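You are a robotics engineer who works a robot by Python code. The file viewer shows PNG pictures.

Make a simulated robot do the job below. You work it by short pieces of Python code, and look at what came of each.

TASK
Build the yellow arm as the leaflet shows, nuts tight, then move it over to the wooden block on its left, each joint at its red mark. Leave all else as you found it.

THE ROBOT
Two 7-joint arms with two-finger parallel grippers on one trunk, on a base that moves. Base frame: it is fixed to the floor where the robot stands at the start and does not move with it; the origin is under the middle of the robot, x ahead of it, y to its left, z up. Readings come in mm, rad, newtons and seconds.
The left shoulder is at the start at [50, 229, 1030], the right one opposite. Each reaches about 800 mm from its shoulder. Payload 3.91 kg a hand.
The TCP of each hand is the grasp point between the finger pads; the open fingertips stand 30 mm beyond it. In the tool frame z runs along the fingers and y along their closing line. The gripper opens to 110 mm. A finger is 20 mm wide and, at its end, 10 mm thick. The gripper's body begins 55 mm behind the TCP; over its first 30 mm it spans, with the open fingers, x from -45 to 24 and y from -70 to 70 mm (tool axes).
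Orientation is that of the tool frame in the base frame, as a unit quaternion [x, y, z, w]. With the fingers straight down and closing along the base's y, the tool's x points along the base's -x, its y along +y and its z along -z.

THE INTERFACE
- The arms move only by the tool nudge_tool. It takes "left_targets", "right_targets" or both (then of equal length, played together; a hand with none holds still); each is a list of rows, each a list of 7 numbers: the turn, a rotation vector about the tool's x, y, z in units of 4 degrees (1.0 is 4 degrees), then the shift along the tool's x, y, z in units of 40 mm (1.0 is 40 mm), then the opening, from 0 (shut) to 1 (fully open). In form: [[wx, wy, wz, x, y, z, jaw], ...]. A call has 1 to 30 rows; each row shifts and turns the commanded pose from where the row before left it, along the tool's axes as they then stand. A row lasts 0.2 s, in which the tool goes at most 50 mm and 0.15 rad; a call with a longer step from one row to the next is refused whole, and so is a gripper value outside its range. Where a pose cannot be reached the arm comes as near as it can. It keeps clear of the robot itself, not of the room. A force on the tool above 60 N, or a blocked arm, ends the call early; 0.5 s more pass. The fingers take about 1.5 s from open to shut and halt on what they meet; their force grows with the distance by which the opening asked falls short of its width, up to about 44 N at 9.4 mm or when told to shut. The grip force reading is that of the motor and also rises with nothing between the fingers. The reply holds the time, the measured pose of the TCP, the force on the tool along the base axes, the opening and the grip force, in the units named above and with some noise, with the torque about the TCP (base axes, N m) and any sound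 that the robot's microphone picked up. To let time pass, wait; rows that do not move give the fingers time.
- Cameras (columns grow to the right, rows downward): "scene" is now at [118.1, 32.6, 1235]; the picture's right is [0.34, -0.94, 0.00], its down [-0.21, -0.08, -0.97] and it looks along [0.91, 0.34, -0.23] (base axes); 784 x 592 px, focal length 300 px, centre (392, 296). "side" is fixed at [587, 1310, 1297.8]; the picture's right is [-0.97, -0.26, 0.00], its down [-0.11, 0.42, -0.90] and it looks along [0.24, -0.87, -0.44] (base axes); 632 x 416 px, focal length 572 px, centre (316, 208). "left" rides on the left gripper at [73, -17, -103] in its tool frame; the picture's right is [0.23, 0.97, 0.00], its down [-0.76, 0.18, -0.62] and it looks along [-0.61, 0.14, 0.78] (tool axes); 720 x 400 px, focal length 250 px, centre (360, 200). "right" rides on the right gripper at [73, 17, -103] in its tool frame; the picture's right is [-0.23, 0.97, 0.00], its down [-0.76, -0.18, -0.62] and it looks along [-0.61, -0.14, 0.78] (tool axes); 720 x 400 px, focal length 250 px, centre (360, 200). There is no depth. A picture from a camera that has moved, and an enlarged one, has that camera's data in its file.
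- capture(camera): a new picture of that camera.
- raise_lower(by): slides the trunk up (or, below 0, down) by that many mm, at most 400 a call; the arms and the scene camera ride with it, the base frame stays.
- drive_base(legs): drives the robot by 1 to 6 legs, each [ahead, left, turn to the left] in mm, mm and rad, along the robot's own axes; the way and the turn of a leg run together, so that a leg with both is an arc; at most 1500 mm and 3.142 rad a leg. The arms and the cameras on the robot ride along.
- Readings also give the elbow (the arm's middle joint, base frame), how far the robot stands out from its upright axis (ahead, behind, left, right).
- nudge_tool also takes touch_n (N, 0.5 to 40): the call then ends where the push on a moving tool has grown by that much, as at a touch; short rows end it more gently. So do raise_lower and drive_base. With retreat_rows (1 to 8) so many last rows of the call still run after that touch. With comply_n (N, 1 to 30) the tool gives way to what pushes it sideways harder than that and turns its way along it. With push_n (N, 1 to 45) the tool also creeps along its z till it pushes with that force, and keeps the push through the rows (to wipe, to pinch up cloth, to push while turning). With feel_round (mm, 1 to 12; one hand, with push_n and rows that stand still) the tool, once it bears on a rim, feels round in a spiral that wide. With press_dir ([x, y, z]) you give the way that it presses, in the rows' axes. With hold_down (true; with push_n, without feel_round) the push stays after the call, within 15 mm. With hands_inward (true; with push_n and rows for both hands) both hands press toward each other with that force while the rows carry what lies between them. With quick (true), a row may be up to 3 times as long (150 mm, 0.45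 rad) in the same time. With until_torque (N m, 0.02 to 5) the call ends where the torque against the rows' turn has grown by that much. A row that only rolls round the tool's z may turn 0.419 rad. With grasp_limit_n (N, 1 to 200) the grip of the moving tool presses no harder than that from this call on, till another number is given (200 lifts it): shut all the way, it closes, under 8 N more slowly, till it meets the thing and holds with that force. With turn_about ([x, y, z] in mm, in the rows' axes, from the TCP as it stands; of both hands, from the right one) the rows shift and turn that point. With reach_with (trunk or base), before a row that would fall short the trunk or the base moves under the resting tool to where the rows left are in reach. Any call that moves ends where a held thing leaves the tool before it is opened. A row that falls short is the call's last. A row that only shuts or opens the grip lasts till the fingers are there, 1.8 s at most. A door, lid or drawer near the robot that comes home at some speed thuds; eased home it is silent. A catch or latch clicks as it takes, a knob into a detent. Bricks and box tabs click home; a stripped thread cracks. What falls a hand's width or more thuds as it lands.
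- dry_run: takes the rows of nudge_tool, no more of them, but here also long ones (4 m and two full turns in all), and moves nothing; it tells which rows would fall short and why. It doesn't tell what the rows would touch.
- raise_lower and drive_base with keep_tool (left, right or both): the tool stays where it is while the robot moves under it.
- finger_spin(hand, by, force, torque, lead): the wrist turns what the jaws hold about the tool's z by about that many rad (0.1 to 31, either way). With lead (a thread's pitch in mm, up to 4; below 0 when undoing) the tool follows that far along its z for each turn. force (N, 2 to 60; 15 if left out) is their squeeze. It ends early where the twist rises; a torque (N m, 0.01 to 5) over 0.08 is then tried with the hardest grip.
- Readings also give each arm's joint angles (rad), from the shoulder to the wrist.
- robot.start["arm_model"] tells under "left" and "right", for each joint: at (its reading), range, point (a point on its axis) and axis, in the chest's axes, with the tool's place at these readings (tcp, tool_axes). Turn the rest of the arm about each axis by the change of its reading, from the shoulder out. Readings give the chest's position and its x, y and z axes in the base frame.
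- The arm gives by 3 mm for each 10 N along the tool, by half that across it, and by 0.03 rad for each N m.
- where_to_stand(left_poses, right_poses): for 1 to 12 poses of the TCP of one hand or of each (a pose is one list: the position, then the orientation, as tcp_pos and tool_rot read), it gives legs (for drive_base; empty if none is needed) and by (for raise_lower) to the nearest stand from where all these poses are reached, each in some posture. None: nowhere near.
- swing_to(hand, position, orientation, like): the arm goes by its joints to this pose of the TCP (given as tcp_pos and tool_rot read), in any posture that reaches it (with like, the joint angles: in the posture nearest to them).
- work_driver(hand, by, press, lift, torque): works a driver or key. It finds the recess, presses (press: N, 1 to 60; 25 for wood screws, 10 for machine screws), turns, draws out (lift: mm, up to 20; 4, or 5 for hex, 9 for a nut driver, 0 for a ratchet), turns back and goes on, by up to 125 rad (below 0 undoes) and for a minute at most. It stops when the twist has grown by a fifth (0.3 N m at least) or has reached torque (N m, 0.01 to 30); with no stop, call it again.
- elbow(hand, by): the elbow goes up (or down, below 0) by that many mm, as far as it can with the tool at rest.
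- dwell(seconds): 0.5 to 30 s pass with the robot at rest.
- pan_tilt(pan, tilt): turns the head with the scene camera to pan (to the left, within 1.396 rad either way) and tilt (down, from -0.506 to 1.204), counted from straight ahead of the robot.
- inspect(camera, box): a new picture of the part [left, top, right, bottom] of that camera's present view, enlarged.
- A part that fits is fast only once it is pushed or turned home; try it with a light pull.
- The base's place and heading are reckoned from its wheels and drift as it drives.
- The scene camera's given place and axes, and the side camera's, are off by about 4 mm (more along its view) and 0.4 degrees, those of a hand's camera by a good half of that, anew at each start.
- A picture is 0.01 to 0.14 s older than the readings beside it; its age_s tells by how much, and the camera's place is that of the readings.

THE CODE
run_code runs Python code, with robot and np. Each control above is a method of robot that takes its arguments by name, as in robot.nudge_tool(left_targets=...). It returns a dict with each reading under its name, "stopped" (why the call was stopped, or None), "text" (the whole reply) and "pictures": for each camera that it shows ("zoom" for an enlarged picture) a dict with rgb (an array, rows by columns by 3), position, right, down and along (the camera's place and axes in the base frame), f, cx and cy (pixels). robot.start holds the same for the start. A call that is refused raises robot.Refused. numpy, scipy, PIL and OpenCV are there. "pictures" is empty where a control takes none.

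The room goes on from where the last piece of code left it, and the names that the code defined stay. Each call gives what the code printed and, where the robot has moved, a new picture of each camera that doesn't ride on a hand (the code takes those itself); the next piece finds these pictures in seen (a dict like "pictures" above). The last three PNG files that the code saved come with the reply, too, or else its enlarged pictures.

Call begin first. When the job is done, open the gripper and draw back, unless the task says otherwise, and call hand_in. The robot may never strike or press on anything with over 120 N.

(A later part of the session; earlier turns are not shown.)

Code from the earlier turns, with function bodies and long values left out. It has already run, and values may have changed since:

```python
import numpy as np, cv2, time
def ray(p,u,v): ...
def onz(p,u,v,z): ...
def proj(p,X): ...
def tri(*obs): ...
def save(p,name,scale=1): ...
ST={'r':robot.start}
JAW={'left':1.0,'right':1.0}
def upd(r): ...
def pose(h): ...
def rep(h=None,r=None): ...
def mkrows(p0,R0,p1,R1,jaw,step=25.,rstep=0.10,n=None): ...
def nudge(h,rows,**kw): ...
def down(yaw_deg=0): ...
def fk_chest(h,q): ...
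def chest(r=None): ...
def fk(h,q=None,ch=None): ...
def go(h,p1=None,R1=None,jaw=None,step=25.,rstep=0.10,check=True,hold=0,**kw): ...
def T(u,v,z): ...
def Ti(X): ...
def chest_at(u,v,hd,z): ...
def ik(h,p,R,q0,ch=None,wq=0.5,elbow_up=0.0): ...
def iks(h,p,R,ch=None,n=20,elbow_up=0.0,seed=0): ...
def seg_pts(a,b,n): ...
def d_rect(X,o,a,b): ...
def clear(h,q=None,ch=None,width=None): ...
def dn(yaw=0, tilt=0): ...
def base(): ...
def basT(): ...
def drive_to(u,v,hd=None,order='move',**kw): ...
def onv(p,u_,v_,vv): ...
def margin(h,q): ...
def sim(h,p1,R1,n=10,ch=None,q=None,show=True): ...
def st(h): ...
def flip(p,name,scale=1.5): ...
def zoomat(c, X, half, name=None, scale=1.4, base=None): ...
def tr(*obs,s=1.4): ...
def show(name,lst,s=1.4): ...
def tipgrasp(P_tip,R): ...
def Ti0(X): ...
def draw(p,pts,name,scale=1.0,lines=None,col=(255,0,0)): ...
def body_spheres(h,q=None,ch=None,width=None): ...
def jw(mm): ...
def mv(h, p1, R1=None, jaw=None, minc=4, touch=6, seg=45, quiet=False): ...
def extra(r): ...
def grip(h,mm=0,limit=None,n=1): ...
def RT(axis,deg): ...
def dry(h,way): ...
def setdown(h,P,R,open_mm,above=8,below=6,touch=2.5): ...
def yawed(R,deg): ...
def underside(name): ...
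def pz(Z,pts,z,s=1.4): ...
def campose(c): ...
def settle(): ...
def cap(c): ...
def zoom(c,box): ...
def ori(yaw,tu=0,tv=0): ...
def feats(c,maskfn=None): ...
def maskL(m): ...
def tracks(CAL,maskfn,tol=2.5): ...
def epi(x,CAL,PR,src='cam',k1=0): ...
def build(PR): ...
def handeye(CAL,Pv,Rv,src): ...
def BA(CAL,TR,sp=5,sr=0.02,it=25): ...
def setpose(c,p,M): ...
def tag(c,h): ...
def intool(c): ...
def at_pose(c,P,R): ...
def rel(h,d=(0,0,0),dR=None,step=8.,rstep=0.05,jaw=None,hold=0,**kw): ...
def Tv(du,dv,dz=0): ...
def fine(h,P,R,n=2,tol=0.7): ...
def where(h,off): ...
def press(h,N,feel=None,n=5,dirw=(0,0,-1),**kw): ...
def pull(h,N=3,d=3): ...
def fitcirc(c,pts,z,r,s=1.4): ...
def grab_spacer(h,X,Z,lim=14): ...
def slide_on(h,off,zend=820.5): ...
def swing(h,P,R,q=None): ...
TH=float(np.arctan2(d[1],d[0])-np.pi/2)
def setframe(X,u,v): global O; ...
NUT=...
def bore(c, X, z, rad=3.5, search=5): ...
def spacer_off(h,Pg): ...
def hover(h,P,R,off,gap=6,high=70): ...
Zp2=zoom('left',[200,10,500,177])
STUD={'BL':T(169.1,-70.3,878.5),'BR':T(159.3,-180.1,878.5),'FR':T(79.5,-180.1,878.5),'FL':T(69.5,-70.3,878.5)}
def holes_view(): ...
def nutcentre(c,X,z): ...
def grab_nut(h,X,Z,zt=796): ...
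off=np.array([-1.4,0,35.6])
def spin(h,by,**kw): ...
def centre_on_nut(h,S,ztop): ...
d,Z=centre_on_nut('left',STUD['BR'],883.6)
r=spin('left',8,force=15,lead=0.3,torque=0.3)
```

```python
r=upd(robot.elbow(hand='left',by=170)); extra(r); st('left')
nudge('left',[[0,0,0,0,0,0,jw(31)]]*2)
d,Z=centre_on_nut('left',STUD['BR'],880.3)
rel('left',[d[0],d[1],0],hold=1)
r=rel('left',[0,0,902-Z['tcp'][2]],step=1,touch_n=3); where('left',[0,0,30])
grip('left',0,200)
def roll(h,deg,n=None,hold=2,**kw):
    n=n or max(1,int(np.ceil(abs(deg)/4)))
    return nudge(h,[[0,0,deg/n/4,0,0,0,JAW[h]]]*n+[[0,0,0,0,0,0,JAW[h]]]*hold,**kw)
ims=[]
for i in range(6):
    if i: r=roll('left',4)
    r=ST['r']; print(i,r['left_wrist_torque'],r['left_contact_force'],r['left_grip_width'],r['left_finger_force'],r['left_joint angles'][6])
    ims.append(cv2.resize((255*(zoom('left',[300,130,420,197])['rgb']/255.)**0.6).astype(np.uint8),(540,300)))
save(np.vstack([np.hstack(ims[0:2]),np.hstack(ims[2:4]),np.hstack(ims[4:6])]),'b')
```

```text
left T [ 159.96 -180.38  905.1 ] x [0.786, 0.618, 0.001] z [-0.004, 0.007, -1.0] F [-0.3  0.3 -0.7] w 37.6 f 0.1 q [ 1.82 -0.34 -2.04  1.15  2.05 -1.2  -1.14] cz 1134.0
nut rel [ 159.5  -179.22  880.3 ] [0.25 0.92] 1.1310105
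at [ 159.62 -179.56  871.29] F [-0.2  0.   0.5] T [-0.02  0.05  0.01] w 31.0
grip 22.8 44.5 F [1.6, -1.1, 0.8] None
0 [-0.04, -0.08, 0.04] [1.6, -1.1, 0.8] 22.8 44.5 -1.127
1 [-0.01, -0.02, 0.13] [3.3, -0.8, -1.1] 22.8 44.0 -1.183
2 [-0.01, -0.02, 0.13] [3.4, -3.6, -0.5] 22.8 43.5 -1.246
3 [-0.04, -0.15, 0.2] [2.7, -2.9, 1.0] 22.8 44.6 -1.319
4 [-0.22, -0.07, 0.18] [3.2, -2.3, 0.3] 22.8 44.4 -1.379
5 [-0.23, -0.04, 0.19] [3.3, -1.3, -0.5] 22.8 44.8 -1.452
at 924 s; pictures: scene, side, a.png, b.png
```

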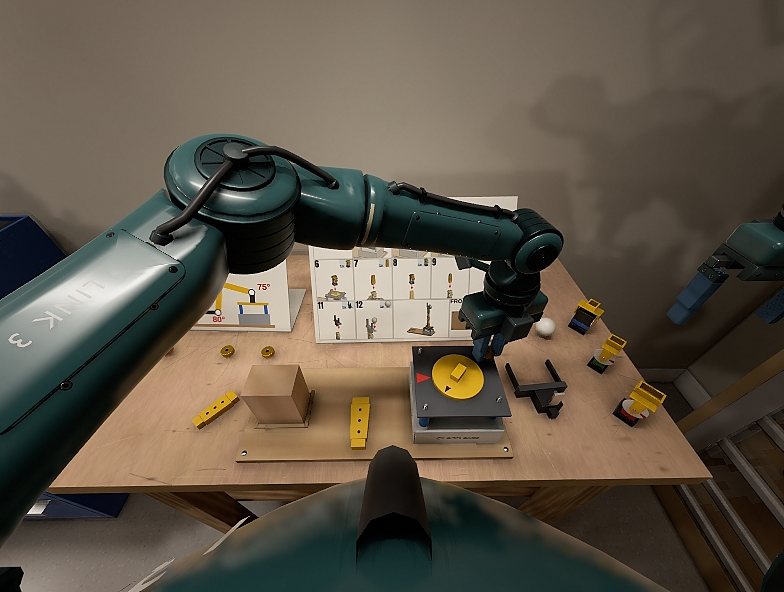

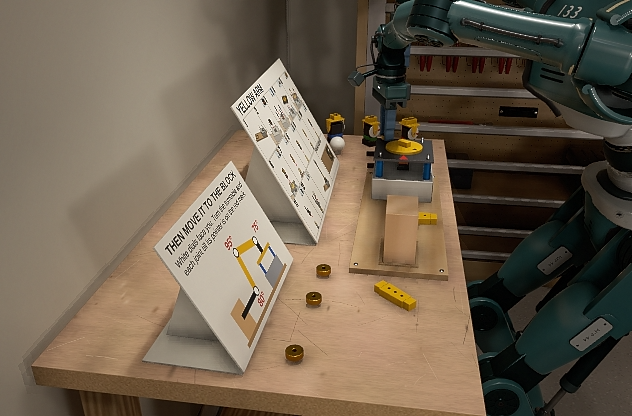

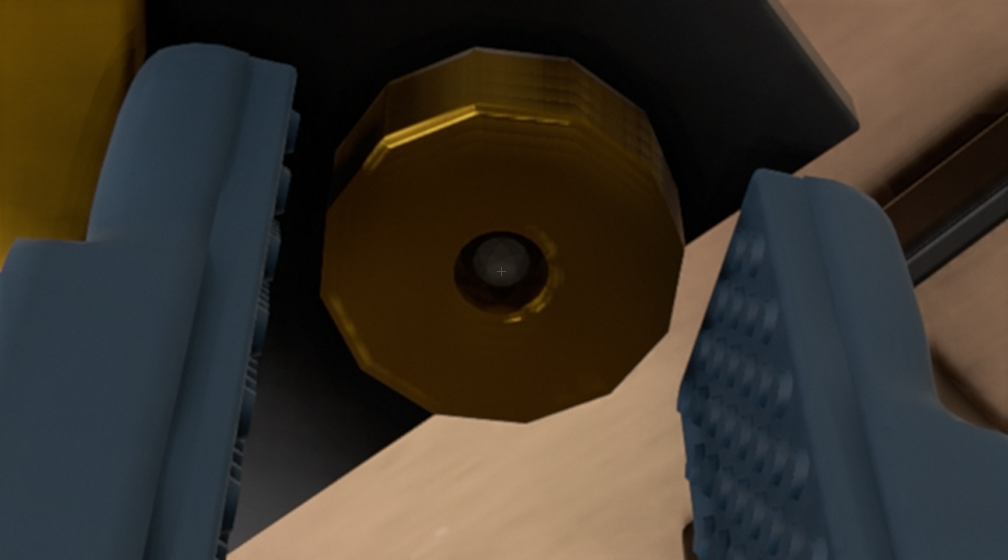

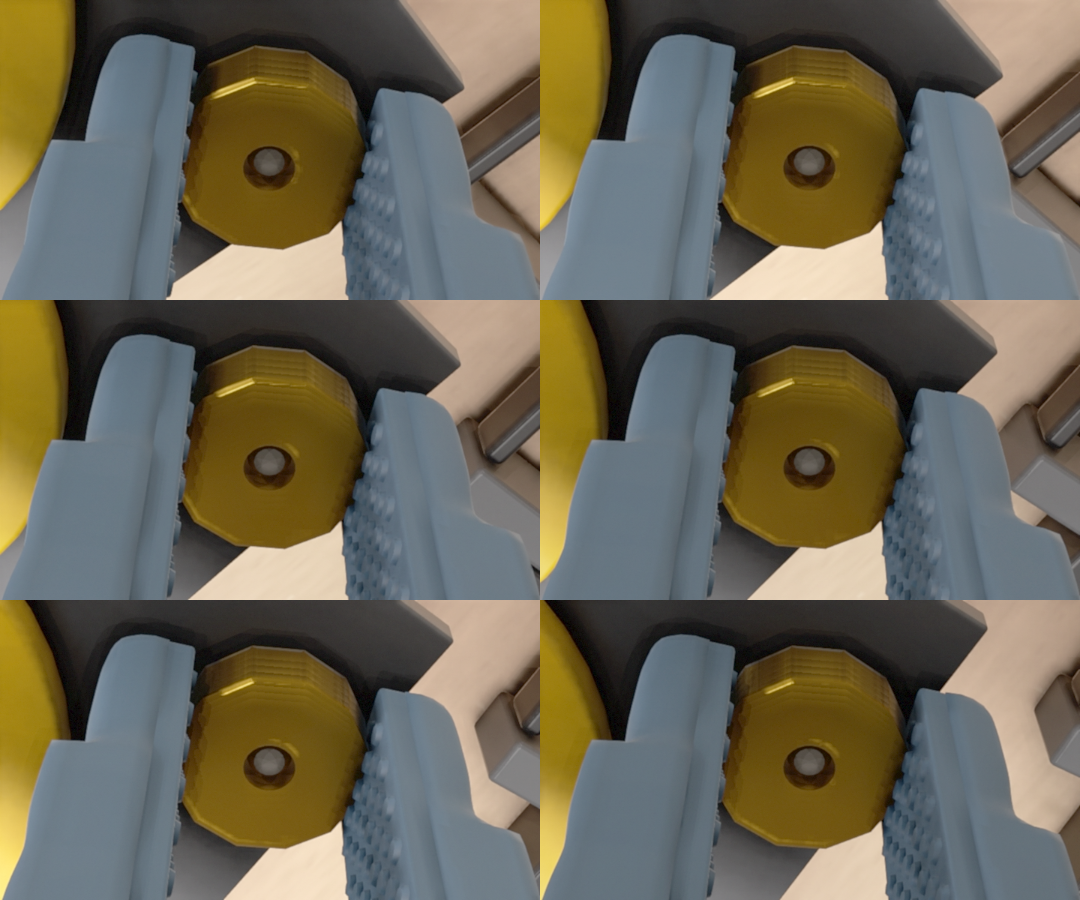

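```python
ims=[]
for i in range(8):
    r=roll('left',8)
    print(i,r['left_wrist_torque'],r['left_contact_force'],r['left_grip_width'],r['left_finger_force'],r['left_joint angles'][6],r['stopped'])
    ims.append(cv2.resize((255*(zoom('left',[300,130,420,197])['rgb']/255.)**0.6).astype(np.uint8),(540,300)))
    if r['left_wrist_torque'][2]>0.55: break
ims=(ims+[ims[-1]]*8)[:8]
save(np.vstack([np.hstack(ims[i:i+2]) for i in (0,2,4,6)]),'b')
```

```text
0 [0.01, -0.15, 0.2] [2.9, -2.7, -0.4] 22.8 43.9 -1.59 None
1 [-0.04, -0.15, 0.23] [3.4, -3.1, 1.5] 23.0 44.2 -1.721 None
2 [-0.02, -0.1, 0.18] [4.3, -3.5, 0.0] 23.0 43.4 -1.864 None
3 [-0.04, 0.0, 0.23] [3.4, -4.7, 0.2] 23.0 44.4 -1.995 None
4 [-0.02, -0.07, 0.28] [3.6, -3.4, -0.1] 23.0 44.2 -2.129 None
5 [0.0, -0.07, 0.26] [3.1, -4.5, -0.3] 23.0 43.7 -2.269 None
6 [-0.13, -0.23, 0.23] [3.1, -6.2, -0.5] 23.0 44.0 -2.403 None
7 [-0.16, -0.14, 0.34] [2.4, -5.2, -0.3] 23.1 44.8 -2.55 None
at 931 s; pictures: scene, side, b.png
```

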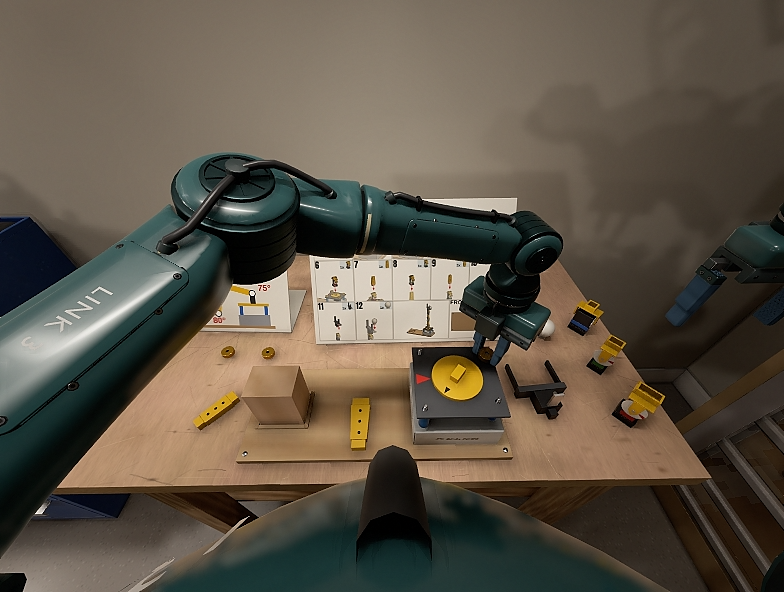

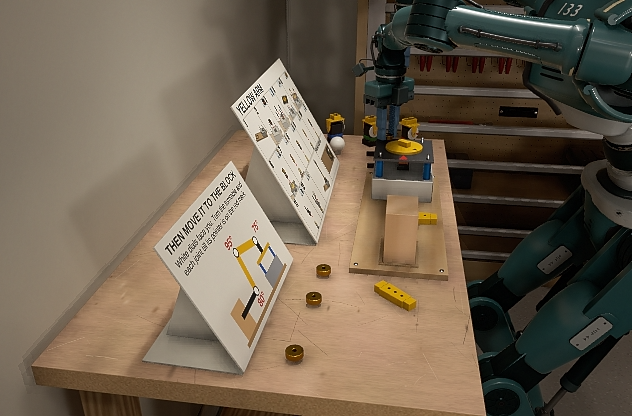

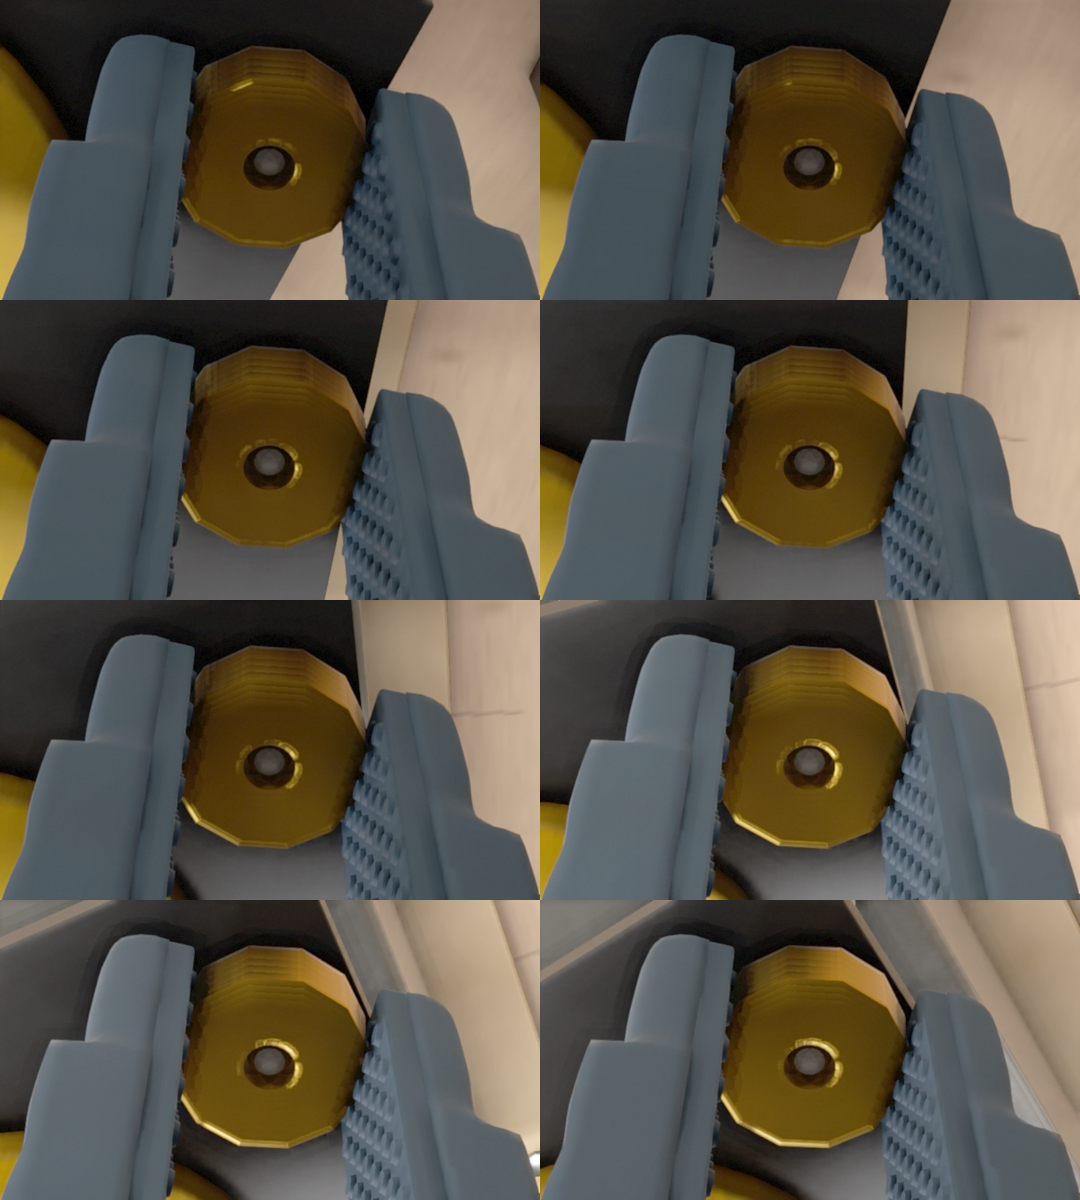

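```python
def regrip(h,q7=1.2):
    nudge(h,[[0,0,0,0,0,0,jw(31)]]*2)
    dq=np.degrees(q7-ST['r'][h+'_joint angles'][6]); dq=30*round(dq/30)+1.0
    n=max(1,int(abs(dq)/20)); nudge(h,[[0,0,-dq/n/4,0,0,0,JAW[h]]]*n+[[0,0,0,0,0,0,JAW[h]]])
def tq(h,n=3):
    v=[upd(robot.dwell(seconds=0.5))[h+'_wrist_torque'][2] for i in range(n)]; return float(np.mean(v))
regrip('left',1.5); d,Z=centre_on_nut('left',STUD['BR'],880.1); rel('left',[d[0]*.7,d[1]*.7,901.8-Z['tcp'][2]],hold=1)
grip('left',0,200)
for i in range(10):
    r=roll('left',20,n=4); t=tq('left',2)
    print(i,round(t,2),r['left_contact_force'],r['left_grip_width'],r['left_joint angles'][6],r['stopped'])
    if t>0.55 or r['left_grip_width']>23.8: break
save((255*(zoom('left',[300,130,420,197])['rgb']/255.)**0.6).astype(np.uint8),'b')
```

```text
nut rel [ 157.97 -181.15  880.1 ] [-0.82 -1.58] 1.5876348
grip 24.4 44.0 F [0.4, -0.4, 0.7] None
0 0.15 [-0.1, 1.5, 0.4] 23.0 1.302 None
1 0.3 [1.6, 0.7, 0.4] 24.5 0.958 None
at 942 s; pictures: scene, side, a.png, b.png
```

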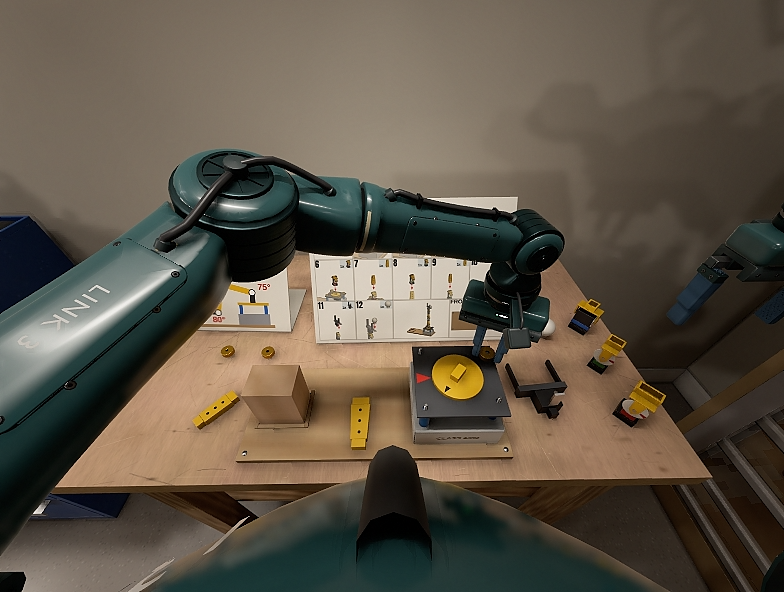

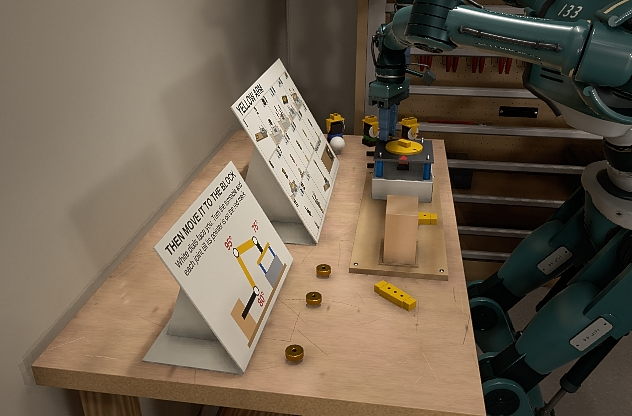

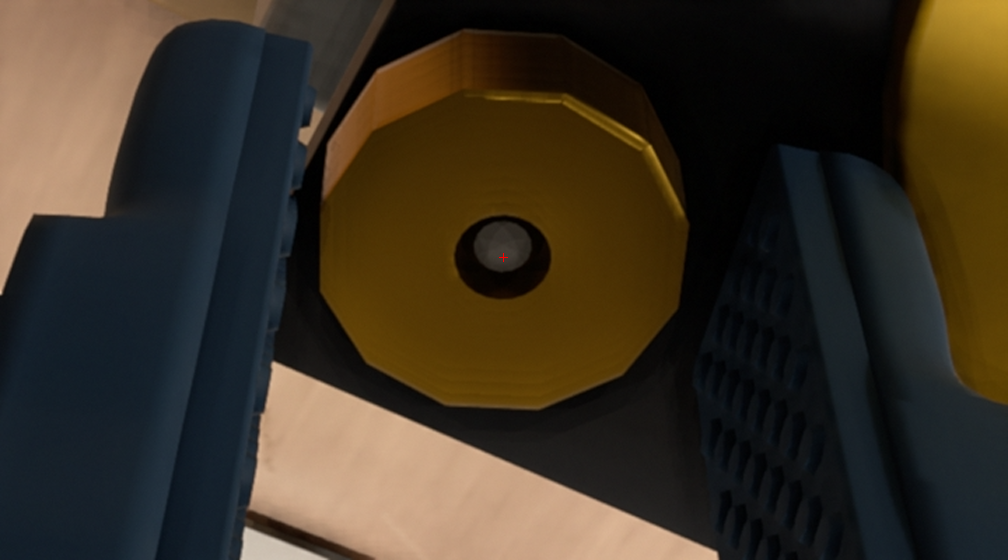

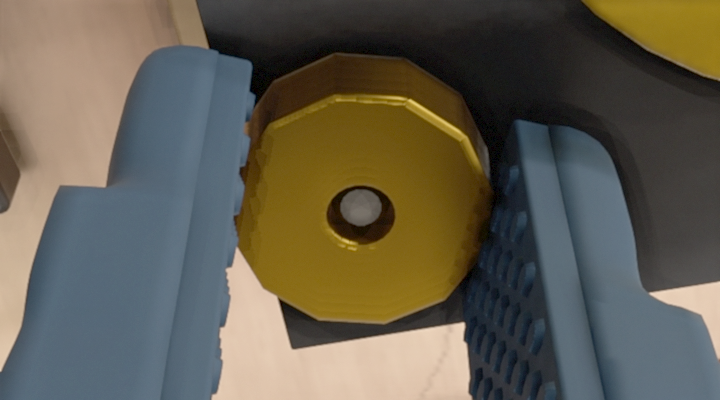

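```python
import inspect as _i
st('left'); st('right')
print(STUD, NUT, TH)
```

```text
left T [ 159.91 -180.78  903.3 ] x [-0.911, 0.412, 0.005] z [-0.003, 0.005, -1.0] F [ 2.  -0.8  0. ] w 24.5 f 43.8 q [ 1.71 -0.29 -1.89  1.15  1.85 -1.31  0.96] cz 1131.5
right T [ 129.36 -462.34 1017.9 ] x [-1.0, 0.003, 0.004] z [-0.004, -0.004, -1.0] F [0.7 0.5 0.6] w 110.0 f 0.1 q [ 2.35  1.43 -2.19  1.84 -1.43  1.71 -2.75] cz 1131.5
{'BL': array([748.3 , 176.49, 878.5 ]), 'BR': array([751.41,  66.3 , 878.5 ]), 'FR': array([672.16,  56.97, 878.5 ]), 'FL': array([649.39, 164.84, 878.5 ])} [array([773.69, 712.22, 771.68]), array([781.74, 578.78, 772.01]), array([787.19, 493.01, 774.  ])] 0.11725131929413157
at 942 s; pictures: none, as the robot has not moved
```

```python
h='left'
print('tq now',tq(h))
nudge(h,[[0,0,0,0,0,0,jw(31)]]*2); print('open tq',tq(h))
roll(h,-14); d,Z=centre_on_nut(h,STUD['BR'],880.2); rel(h,np.r_[d[:2],0],hold=1)
grip(h,0,200); print(tq(h))
for k in range(6):
    roll(h,5); print(k,round(tq(h,2),3),ST['r'][h+'_grip_width'],ST['r'][h+'_joint angles'][6])
```

```text
tq now 0.32666666666666666
open tq 0.006666666666666667
nut rel [ 157.94 -181.35  880.2 ] [-0.95 -0.42] 1.5735465
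grip 23.1 43.9 F [0.0, 1.0, -0.1] None
0.09666666666666668
0 0.545 23.9 1.126
1 0.43 24.5 1.031
2 0.375 24.7 0.934
3 0.245 24.8 0.85
4 0.2 24.7 0.768
5 0.025 24.1 0.668
at 961 s; pictures: scene, side, a.png
```

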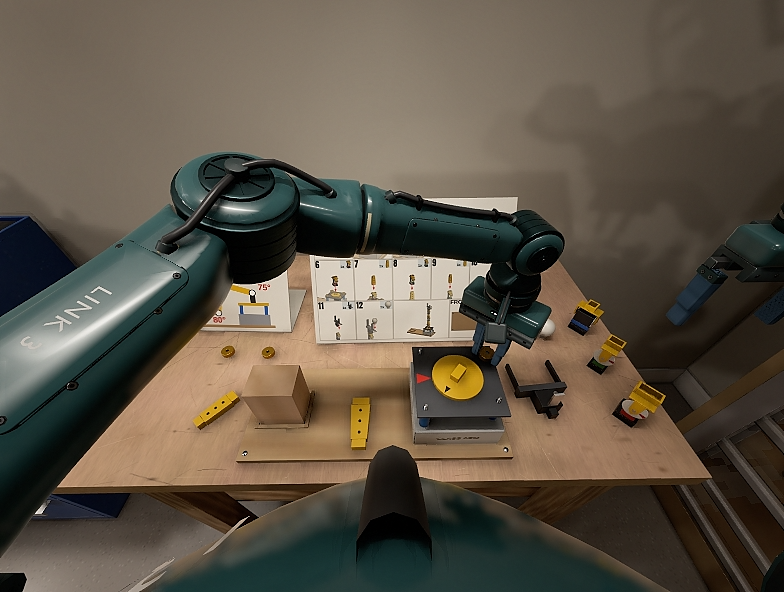

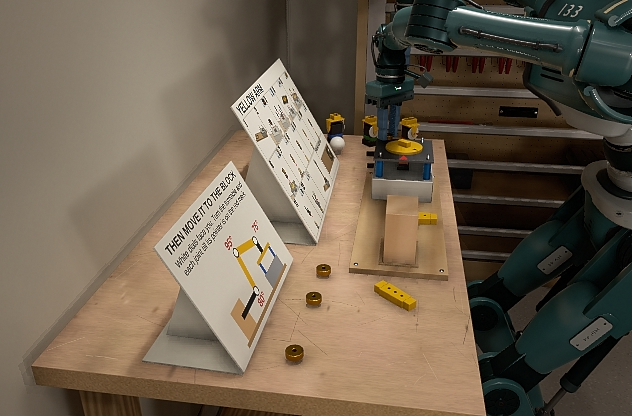

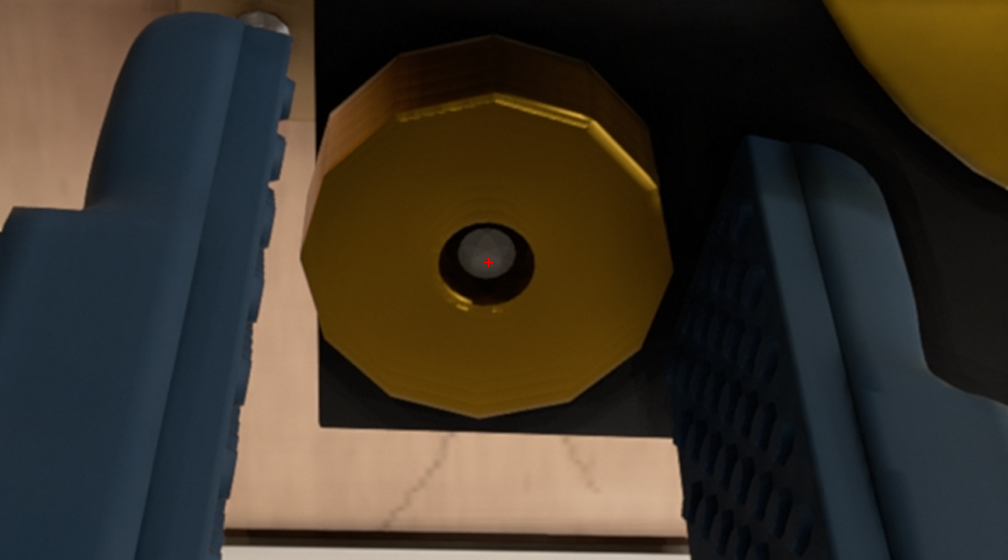

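```python
nudge(h,[[0,0,0,0,0,0,jw(31)]]*2)
roll(h,-30); d,Z=centre_on_nut(h,STUD['BR'],880.2)
rel(h,[0,0,30],step=6,touch_n=4); st(h)
go(h,T(159,-180,965),dn(-45)); st(h)
N=NUT[2]; print(Ti(N))
for y in (-90,-45,0,45):
    print(y,dry(h,[(T(159,-180,975),dn(y)),(T(190,240,975),dn(y)),(T(Ti(N)[0],Ti(N)[1],860),dn(y)),(T(Ti(N)[0],Ti(N)[1],796),dn(y))]))
```

```text
nut rel [ 158.63 -180.63  880.2 ] [0.69 0.34] 1.5762414
left T [ 159.19 -180.89  931.8 ] x [-0.981, 0.194, 0.004] z [-0.003, 0.005, -1.0] F [0.  0.  0.3] w 30.9 f 0.0 q [ 1.77 -0.29 -1.87  1.16  1.9  -1.34  1.18] cz 1131.9
left T [ 158.29 -180.89  963.  ] x [-0.712, 0.703, 0.004] z [0.001, 0.006, -1.0] F [ 0.3 -0.3  0.1] w 30.9 f 0.2 q [ 1.8  -0.26 -1.78  1.16  1.88 -1.43  0.6 ] cz 1132.4
[244.75 239.49 774.  ]
-90 every row is in reach
-45 every row is in reach
0 every row is in reach
45 every row is in reach
at 967 s; pictures: scene, side, a.png
```

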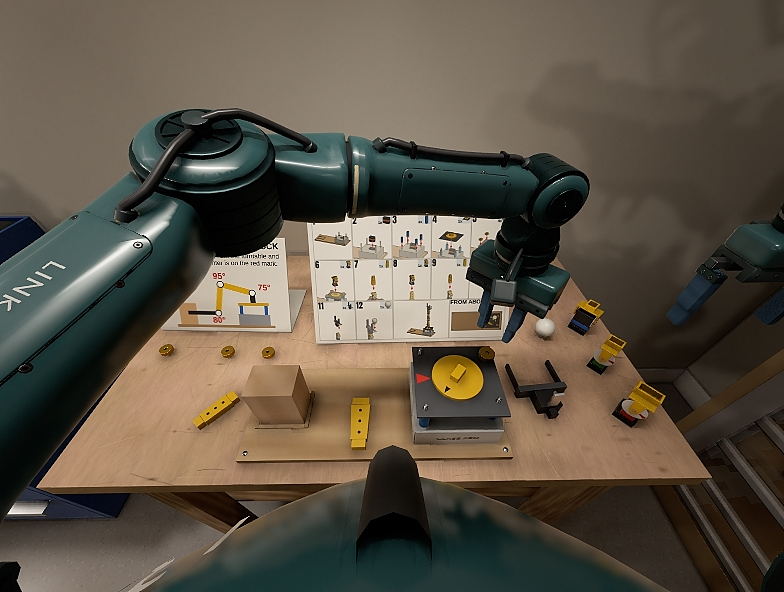

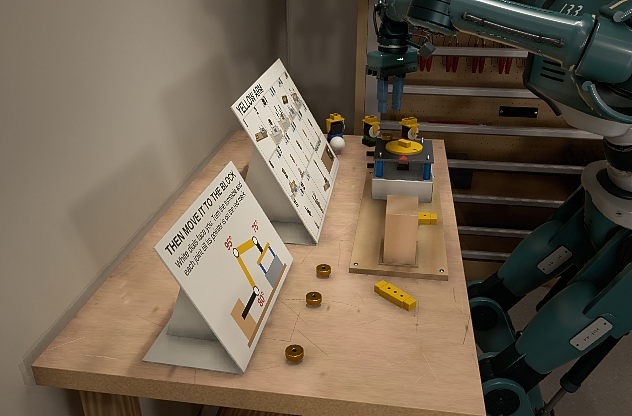

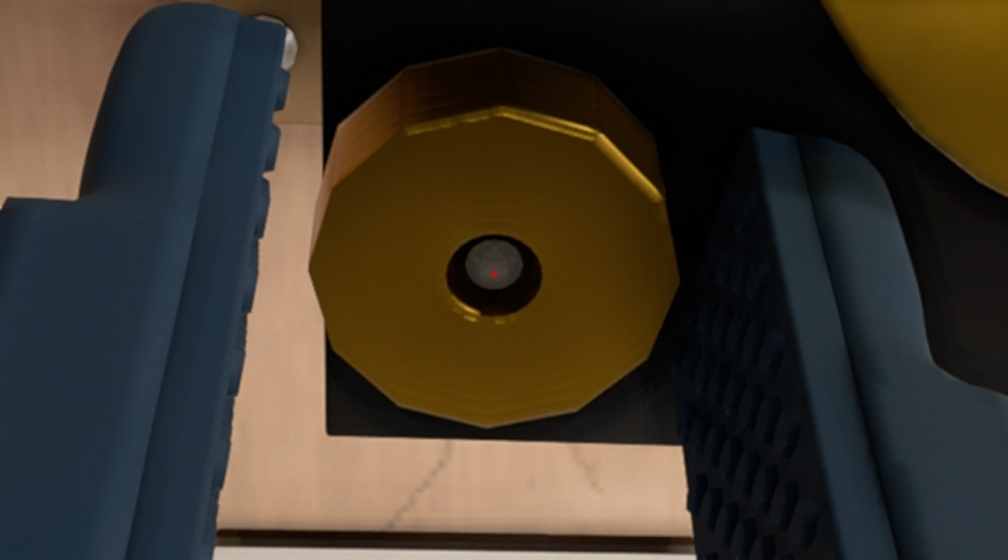

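```python
go(h,T(170,100,975),dn(-20),jaw=jw(50)); go(h,T(225,240,940),dn(0)); print(clear(h))
Y=Ti(N); mv(h,T(Y[0],Y[1],835),dn(0))
Z=zoomat('left',np.r_[N[:2],773],60); X,sc=nutcentre(Z,N,773); print(Ti(X),sc); draw(Z,[X],'a',1.4); st(h)
```

```text
{'sign1': (121, 'finger'), 'sign2': (141, 'finger'), 'wall': (336, 'wristj')}
[231.56 240.33 904.2 ] {'sign1': (101, 'finger'), 'sign2': (119, 'finger'), 'wall': (330, 'wristj')}
[240.9  237.52 870.2 ] {'sign1': (81, 'finger'), 'sign2': (95, 'finger'), 'wall': (322, 'wristj')}
[242.67 239.73 834.  ] {'sign1': (68, 'finger'), 'sign2': (76, 'finger'), 'wall': (321, 'wristj')}
[246.48 238.79 773.  ] 1.6432686
left T [242.67 239.73 834.  ] x [-1.0, -0.003, -0.004] z [0.004, -0.006, -1.0] F [ 0.  -0.2  0.3] w 50.3 f 0.2 q [ 1.69  0.78 -2.1   1.57  1.66 -1.12  0.75] cz 1135.0
at 978 s; pictures: scene, side, a.png
```

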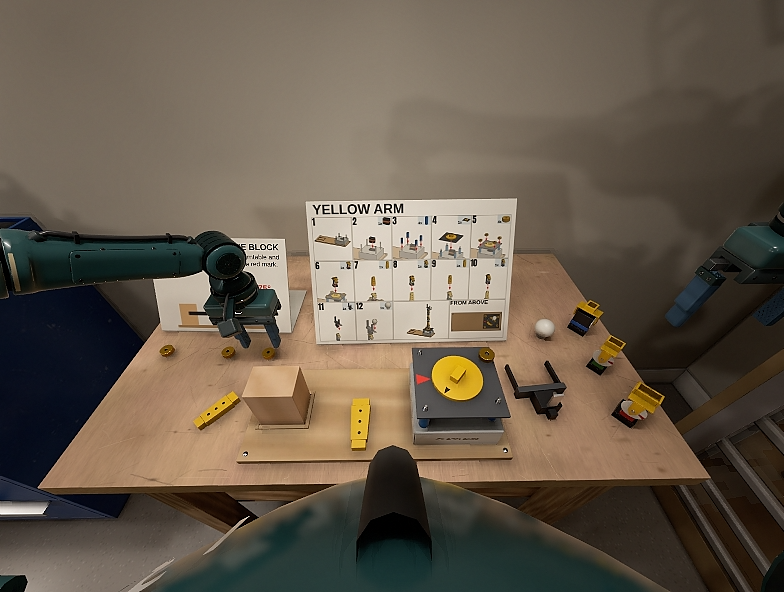

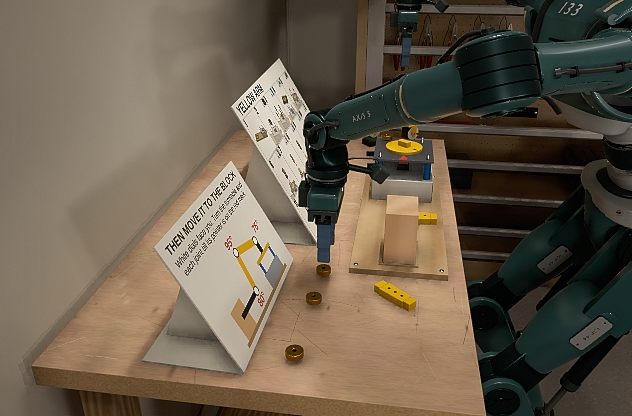

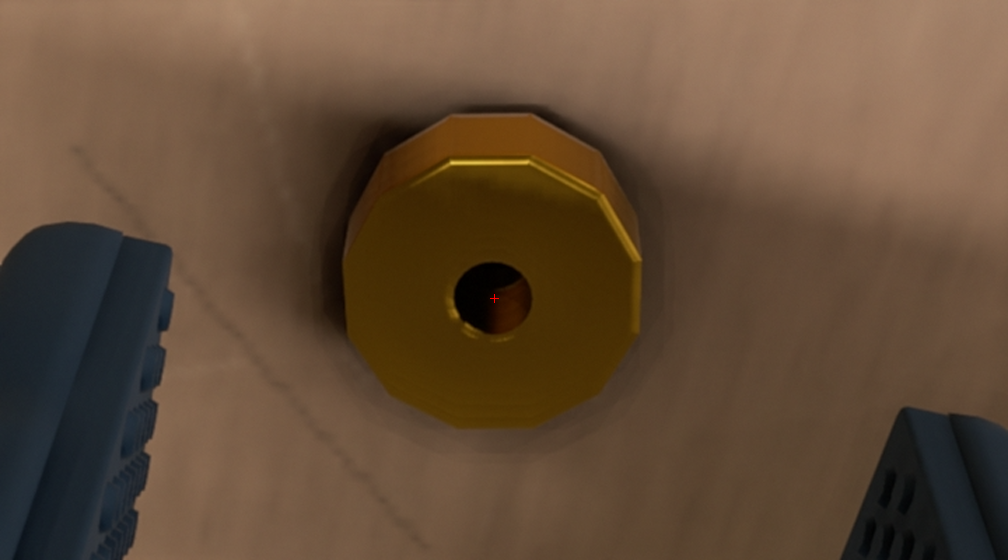

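```python
def nutyaw(Z,X,z):
    # orientation of the 12-gon's flats (deg, table frame, mod 30) from the edge strength on the top face's rim
    im=cv2.GaussianBlur(Z['rgb'].astype(np.float32),(0,0),1.0)
    best=[]
    for a0 in np.arange(0,30,1.0):
        for ap in np.arange(11.8,13.2,0.2):
            s=0
            a=np.radians(a0+30*np.arange(12))+TH; n=np.stack([np.cos(a),np.sin(a),0*a],-1); t=np.stack([-np.sin(a),np.cos(a),0*a],-1)
            P=np.r_[X[:2],z]+n[:,None]*ap+t[:,None]*np.linspace(-3,3,9)[None,:,None]
            def smp(P):
                uv=proj(Z,P.reshape(-1,3)).astype(np.float32)-0.5
                return cv2.remap(im,uv[None,:,0],uv[None,:,1],cv2.INTER_LINEAR,borderMode=cv2.BORDER_REPLICATE)[0]
            d=np.linalg.norm(smp(P+0.2*n[:,None])-smp(P-0.2*n[:,None]),axis=1)
            best.append((np.sqrt(d).mean(),a0,ap))
    best.sort(reverse=True); return best[0]
b=nutyaw(Z,X,773); print(b)
P2=pz(Z,[(450,158),(530,158)],773); d=P2[1]-P2[0]; print(np.degrees(np.arctan2(d[1],d[0])-TH)%30)
yw=(b[1]+15)%30-15
go(h,np.r_[X[:2],830],dn(yw))
Z=zoomat('left',np.r_[N[:2],773],60); X,sc=nutcentre(Z,X,773); print(Ti(X),sc)
off,Rg=grab_nut('left',X,Z); print(off); st(h)
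```

```text
(np.float32(4.916584), np.float64(15.0), np.float64(12.399999999999999))
13.448752646823195
[246.34 239.31 773.  ] 1.3686541
grip 24.8 21.1 F [-0.7, 0.1, 0.1] None
[246.26 238.95 796.53]
top [ 0.3  -0.4  23.53] 0.0920544
[-0.2   0.   36.53]
left T [247.3  238.88 966.4 ] x [-0.965, 0.26, -0.004] z [0.005, 0.003, -1.0] F [0.2 0.  0.2] w 24.8 f 21.5 q [ 1.9   0.82 -1.98  1.61  1.79 -1.4   0.47] cz 1137.4
at 986 s; pictures: scene, side, a.png
```

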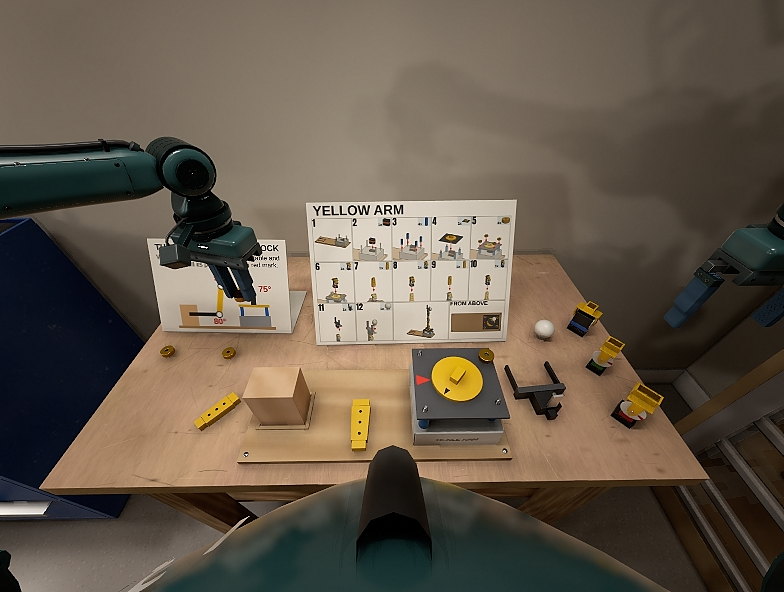

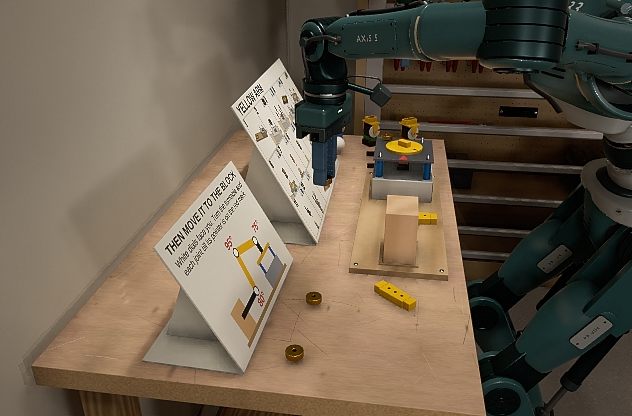

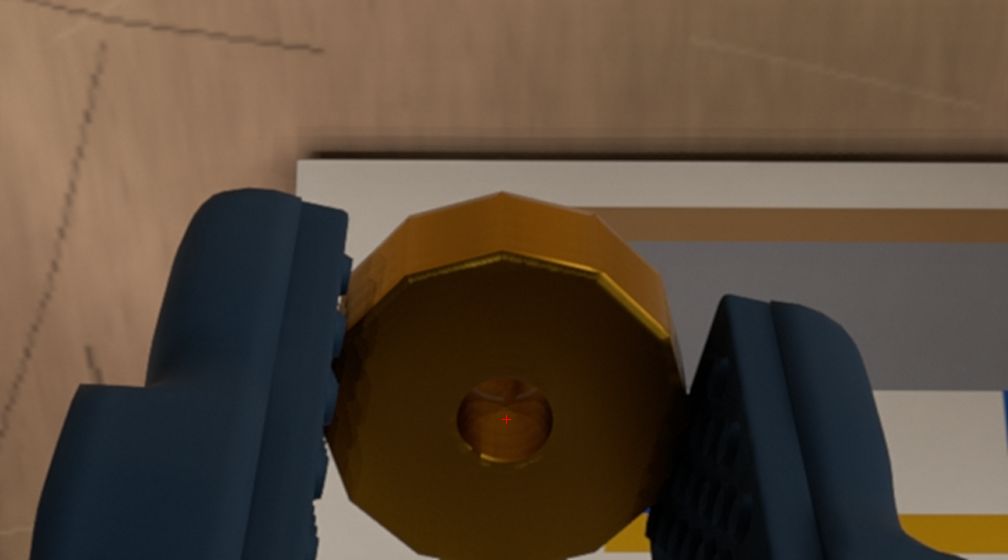

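```python
go(h,T(170,100,975),dn(-30)); 
R=dn(-30); S=STUD['BL']
hover(h,S,R,off,gap=3,high=50); where(h,off)
zs=zoomat('side',S+[10,0,0],53,'a',1.4); zc=zoomat('scene',S,65,'b',1.2)
```

```text
left T [169.02 -70.08 919.2 ] x [-0.869, 0.495, -0.0] z [-0.001, -0.002, -1.0] F [ 0.7  0.4 -0.1] w 24.8 f 20.8 q [ 1.78  0.07 -1.91  1.54  1.8  -1.26  0.88] cz 1137.4
at [169.31 -70.31 882.67] F [ 0.7  0.4 -0.1] T [0.03 0.02 0.02] w 24.8
at 992 s; pictures: scene, side, a.png, b.png
```

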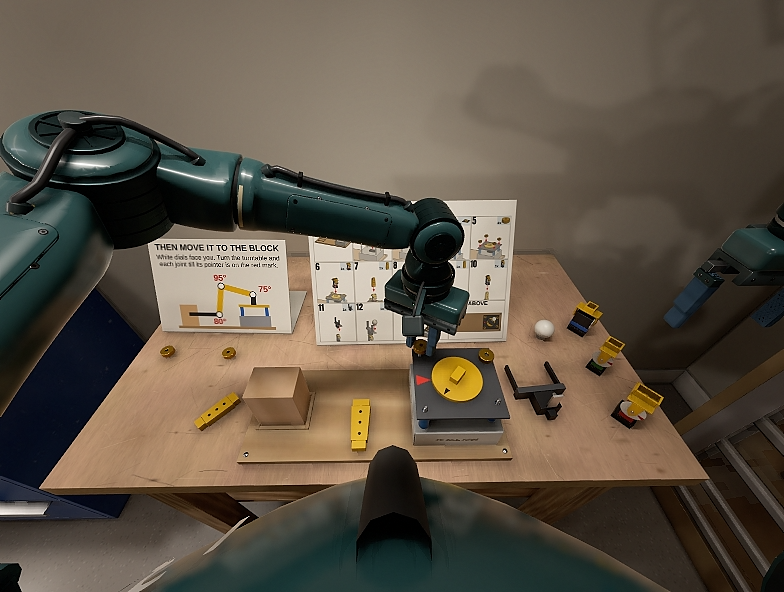

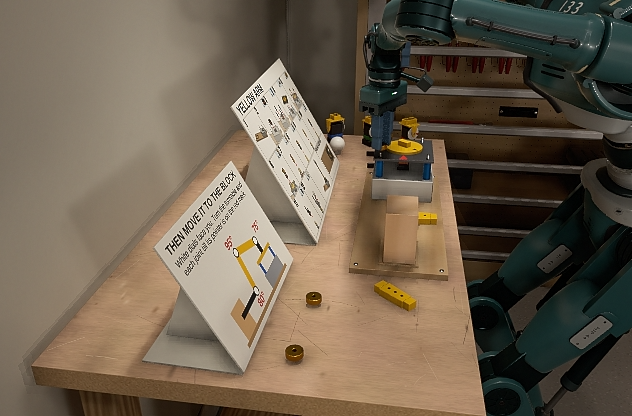

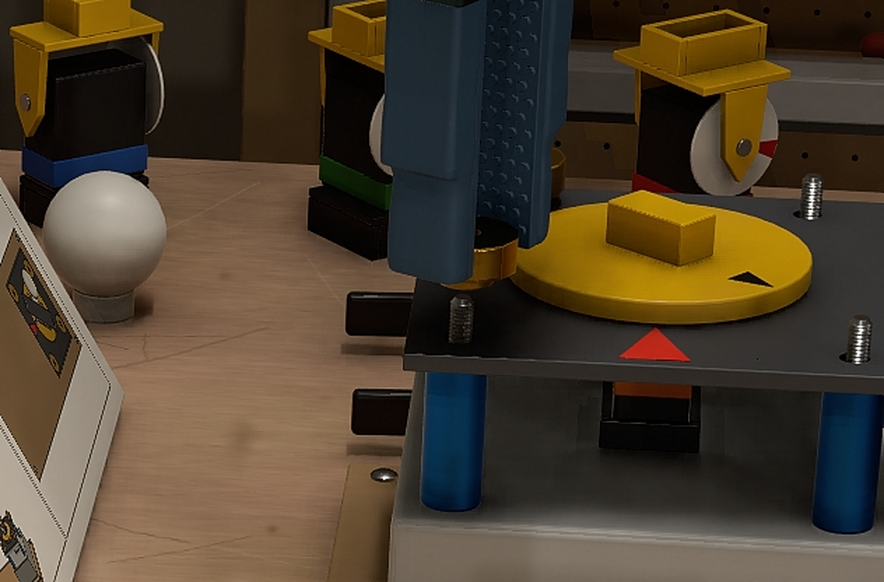

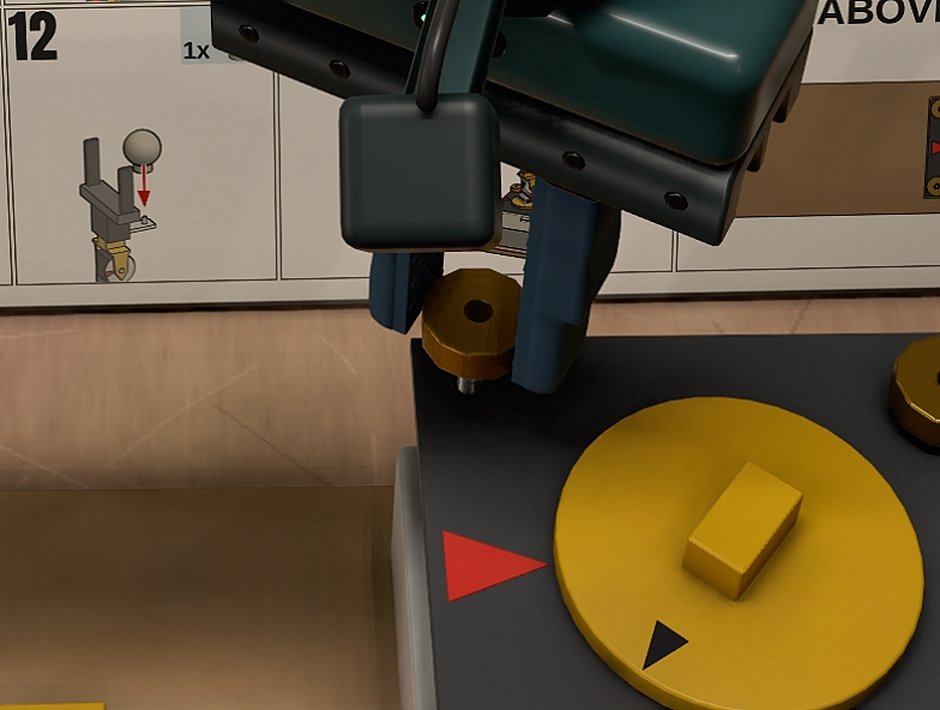

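```python
rel(h,Tv(1.0,0,0),hold=1); where(h,off)
r=rel(h,[0,0,-14],step=1.5,touch_n=3); print(r['stopped']); X=where(h,off)
zs=zoomat('side',S+[10,0,0],53,'a',1.4)
```

```text
at [169.68 -71.02 881.77] F [ 0.1 -0.5 -0.9] T [-0.04  0.   -0.01] w 24.8
  >> stopped in row 10 (left hand): the force on the tool changed by as much as was asked; the commanded pose now lies on the row's line, as far along as the tool got
stopped in row 10 (left hand): the force on the tool changed by as much as was asked; the commanded pose now lies on the row's line, as far along as the tool got
at [168.75 -70.75 870.36] F [-0.3 -0.6  0.4] T [0.01 0.03 0.04] w 24.8
at 995 s; pictures: scene, side, a.png
```

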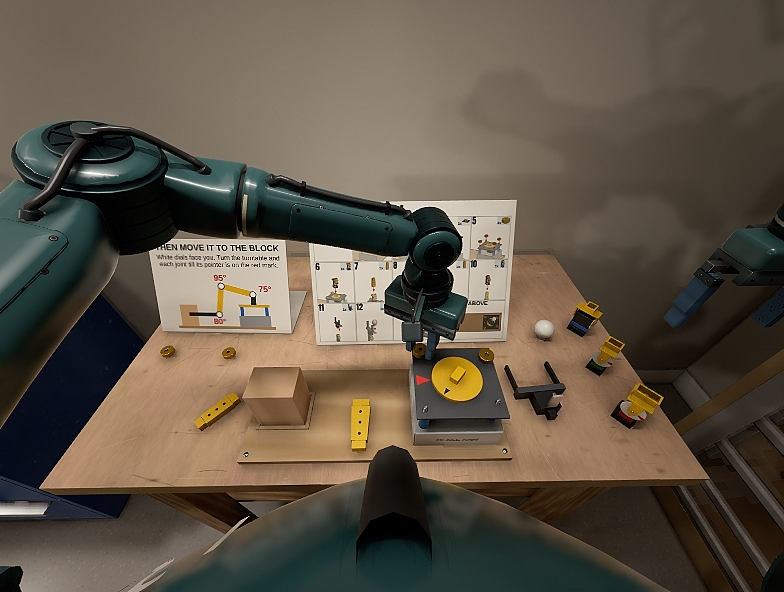

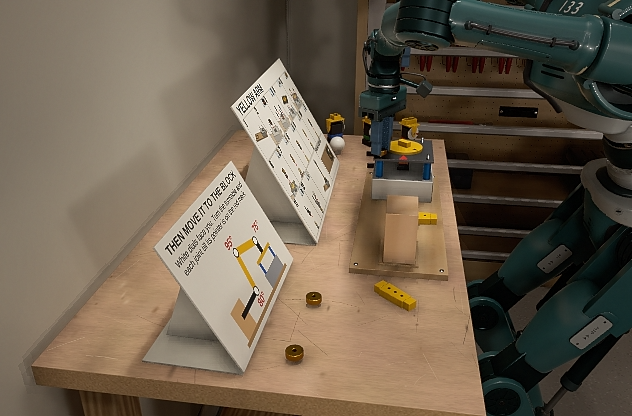

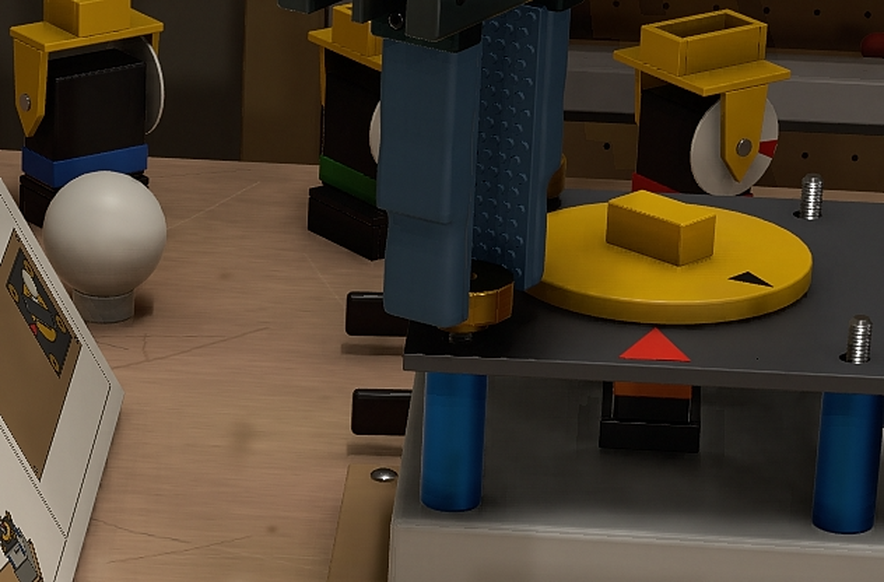

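```python
r=spin(h,16,force=15,lead=1.0,torque=0.3); print(r['left_elbow'] if 'left_elbow' in r else [k for k in r if 'elbow' in k])
zs=zoomat('side',S+[10,0,0],53,'a',1.4)
```

```text
>> fingers rolled: 16.005
  >> strokes: 6
left T [168.81 -69.35 905.  ] x [0.681, -0.733, 0.007] z [-0.0, -0.009, -1.0] F [ 0.4 -0.6 -0.2] w 39.0 f 0.1 q [ 1.31  0.11 -1.4   1.54  1.31 -1.69 -2.57] cz 1137.8
[646.5, 457.7, 1062.9]
at 1044 s; pictures: scene, side, a.png
```

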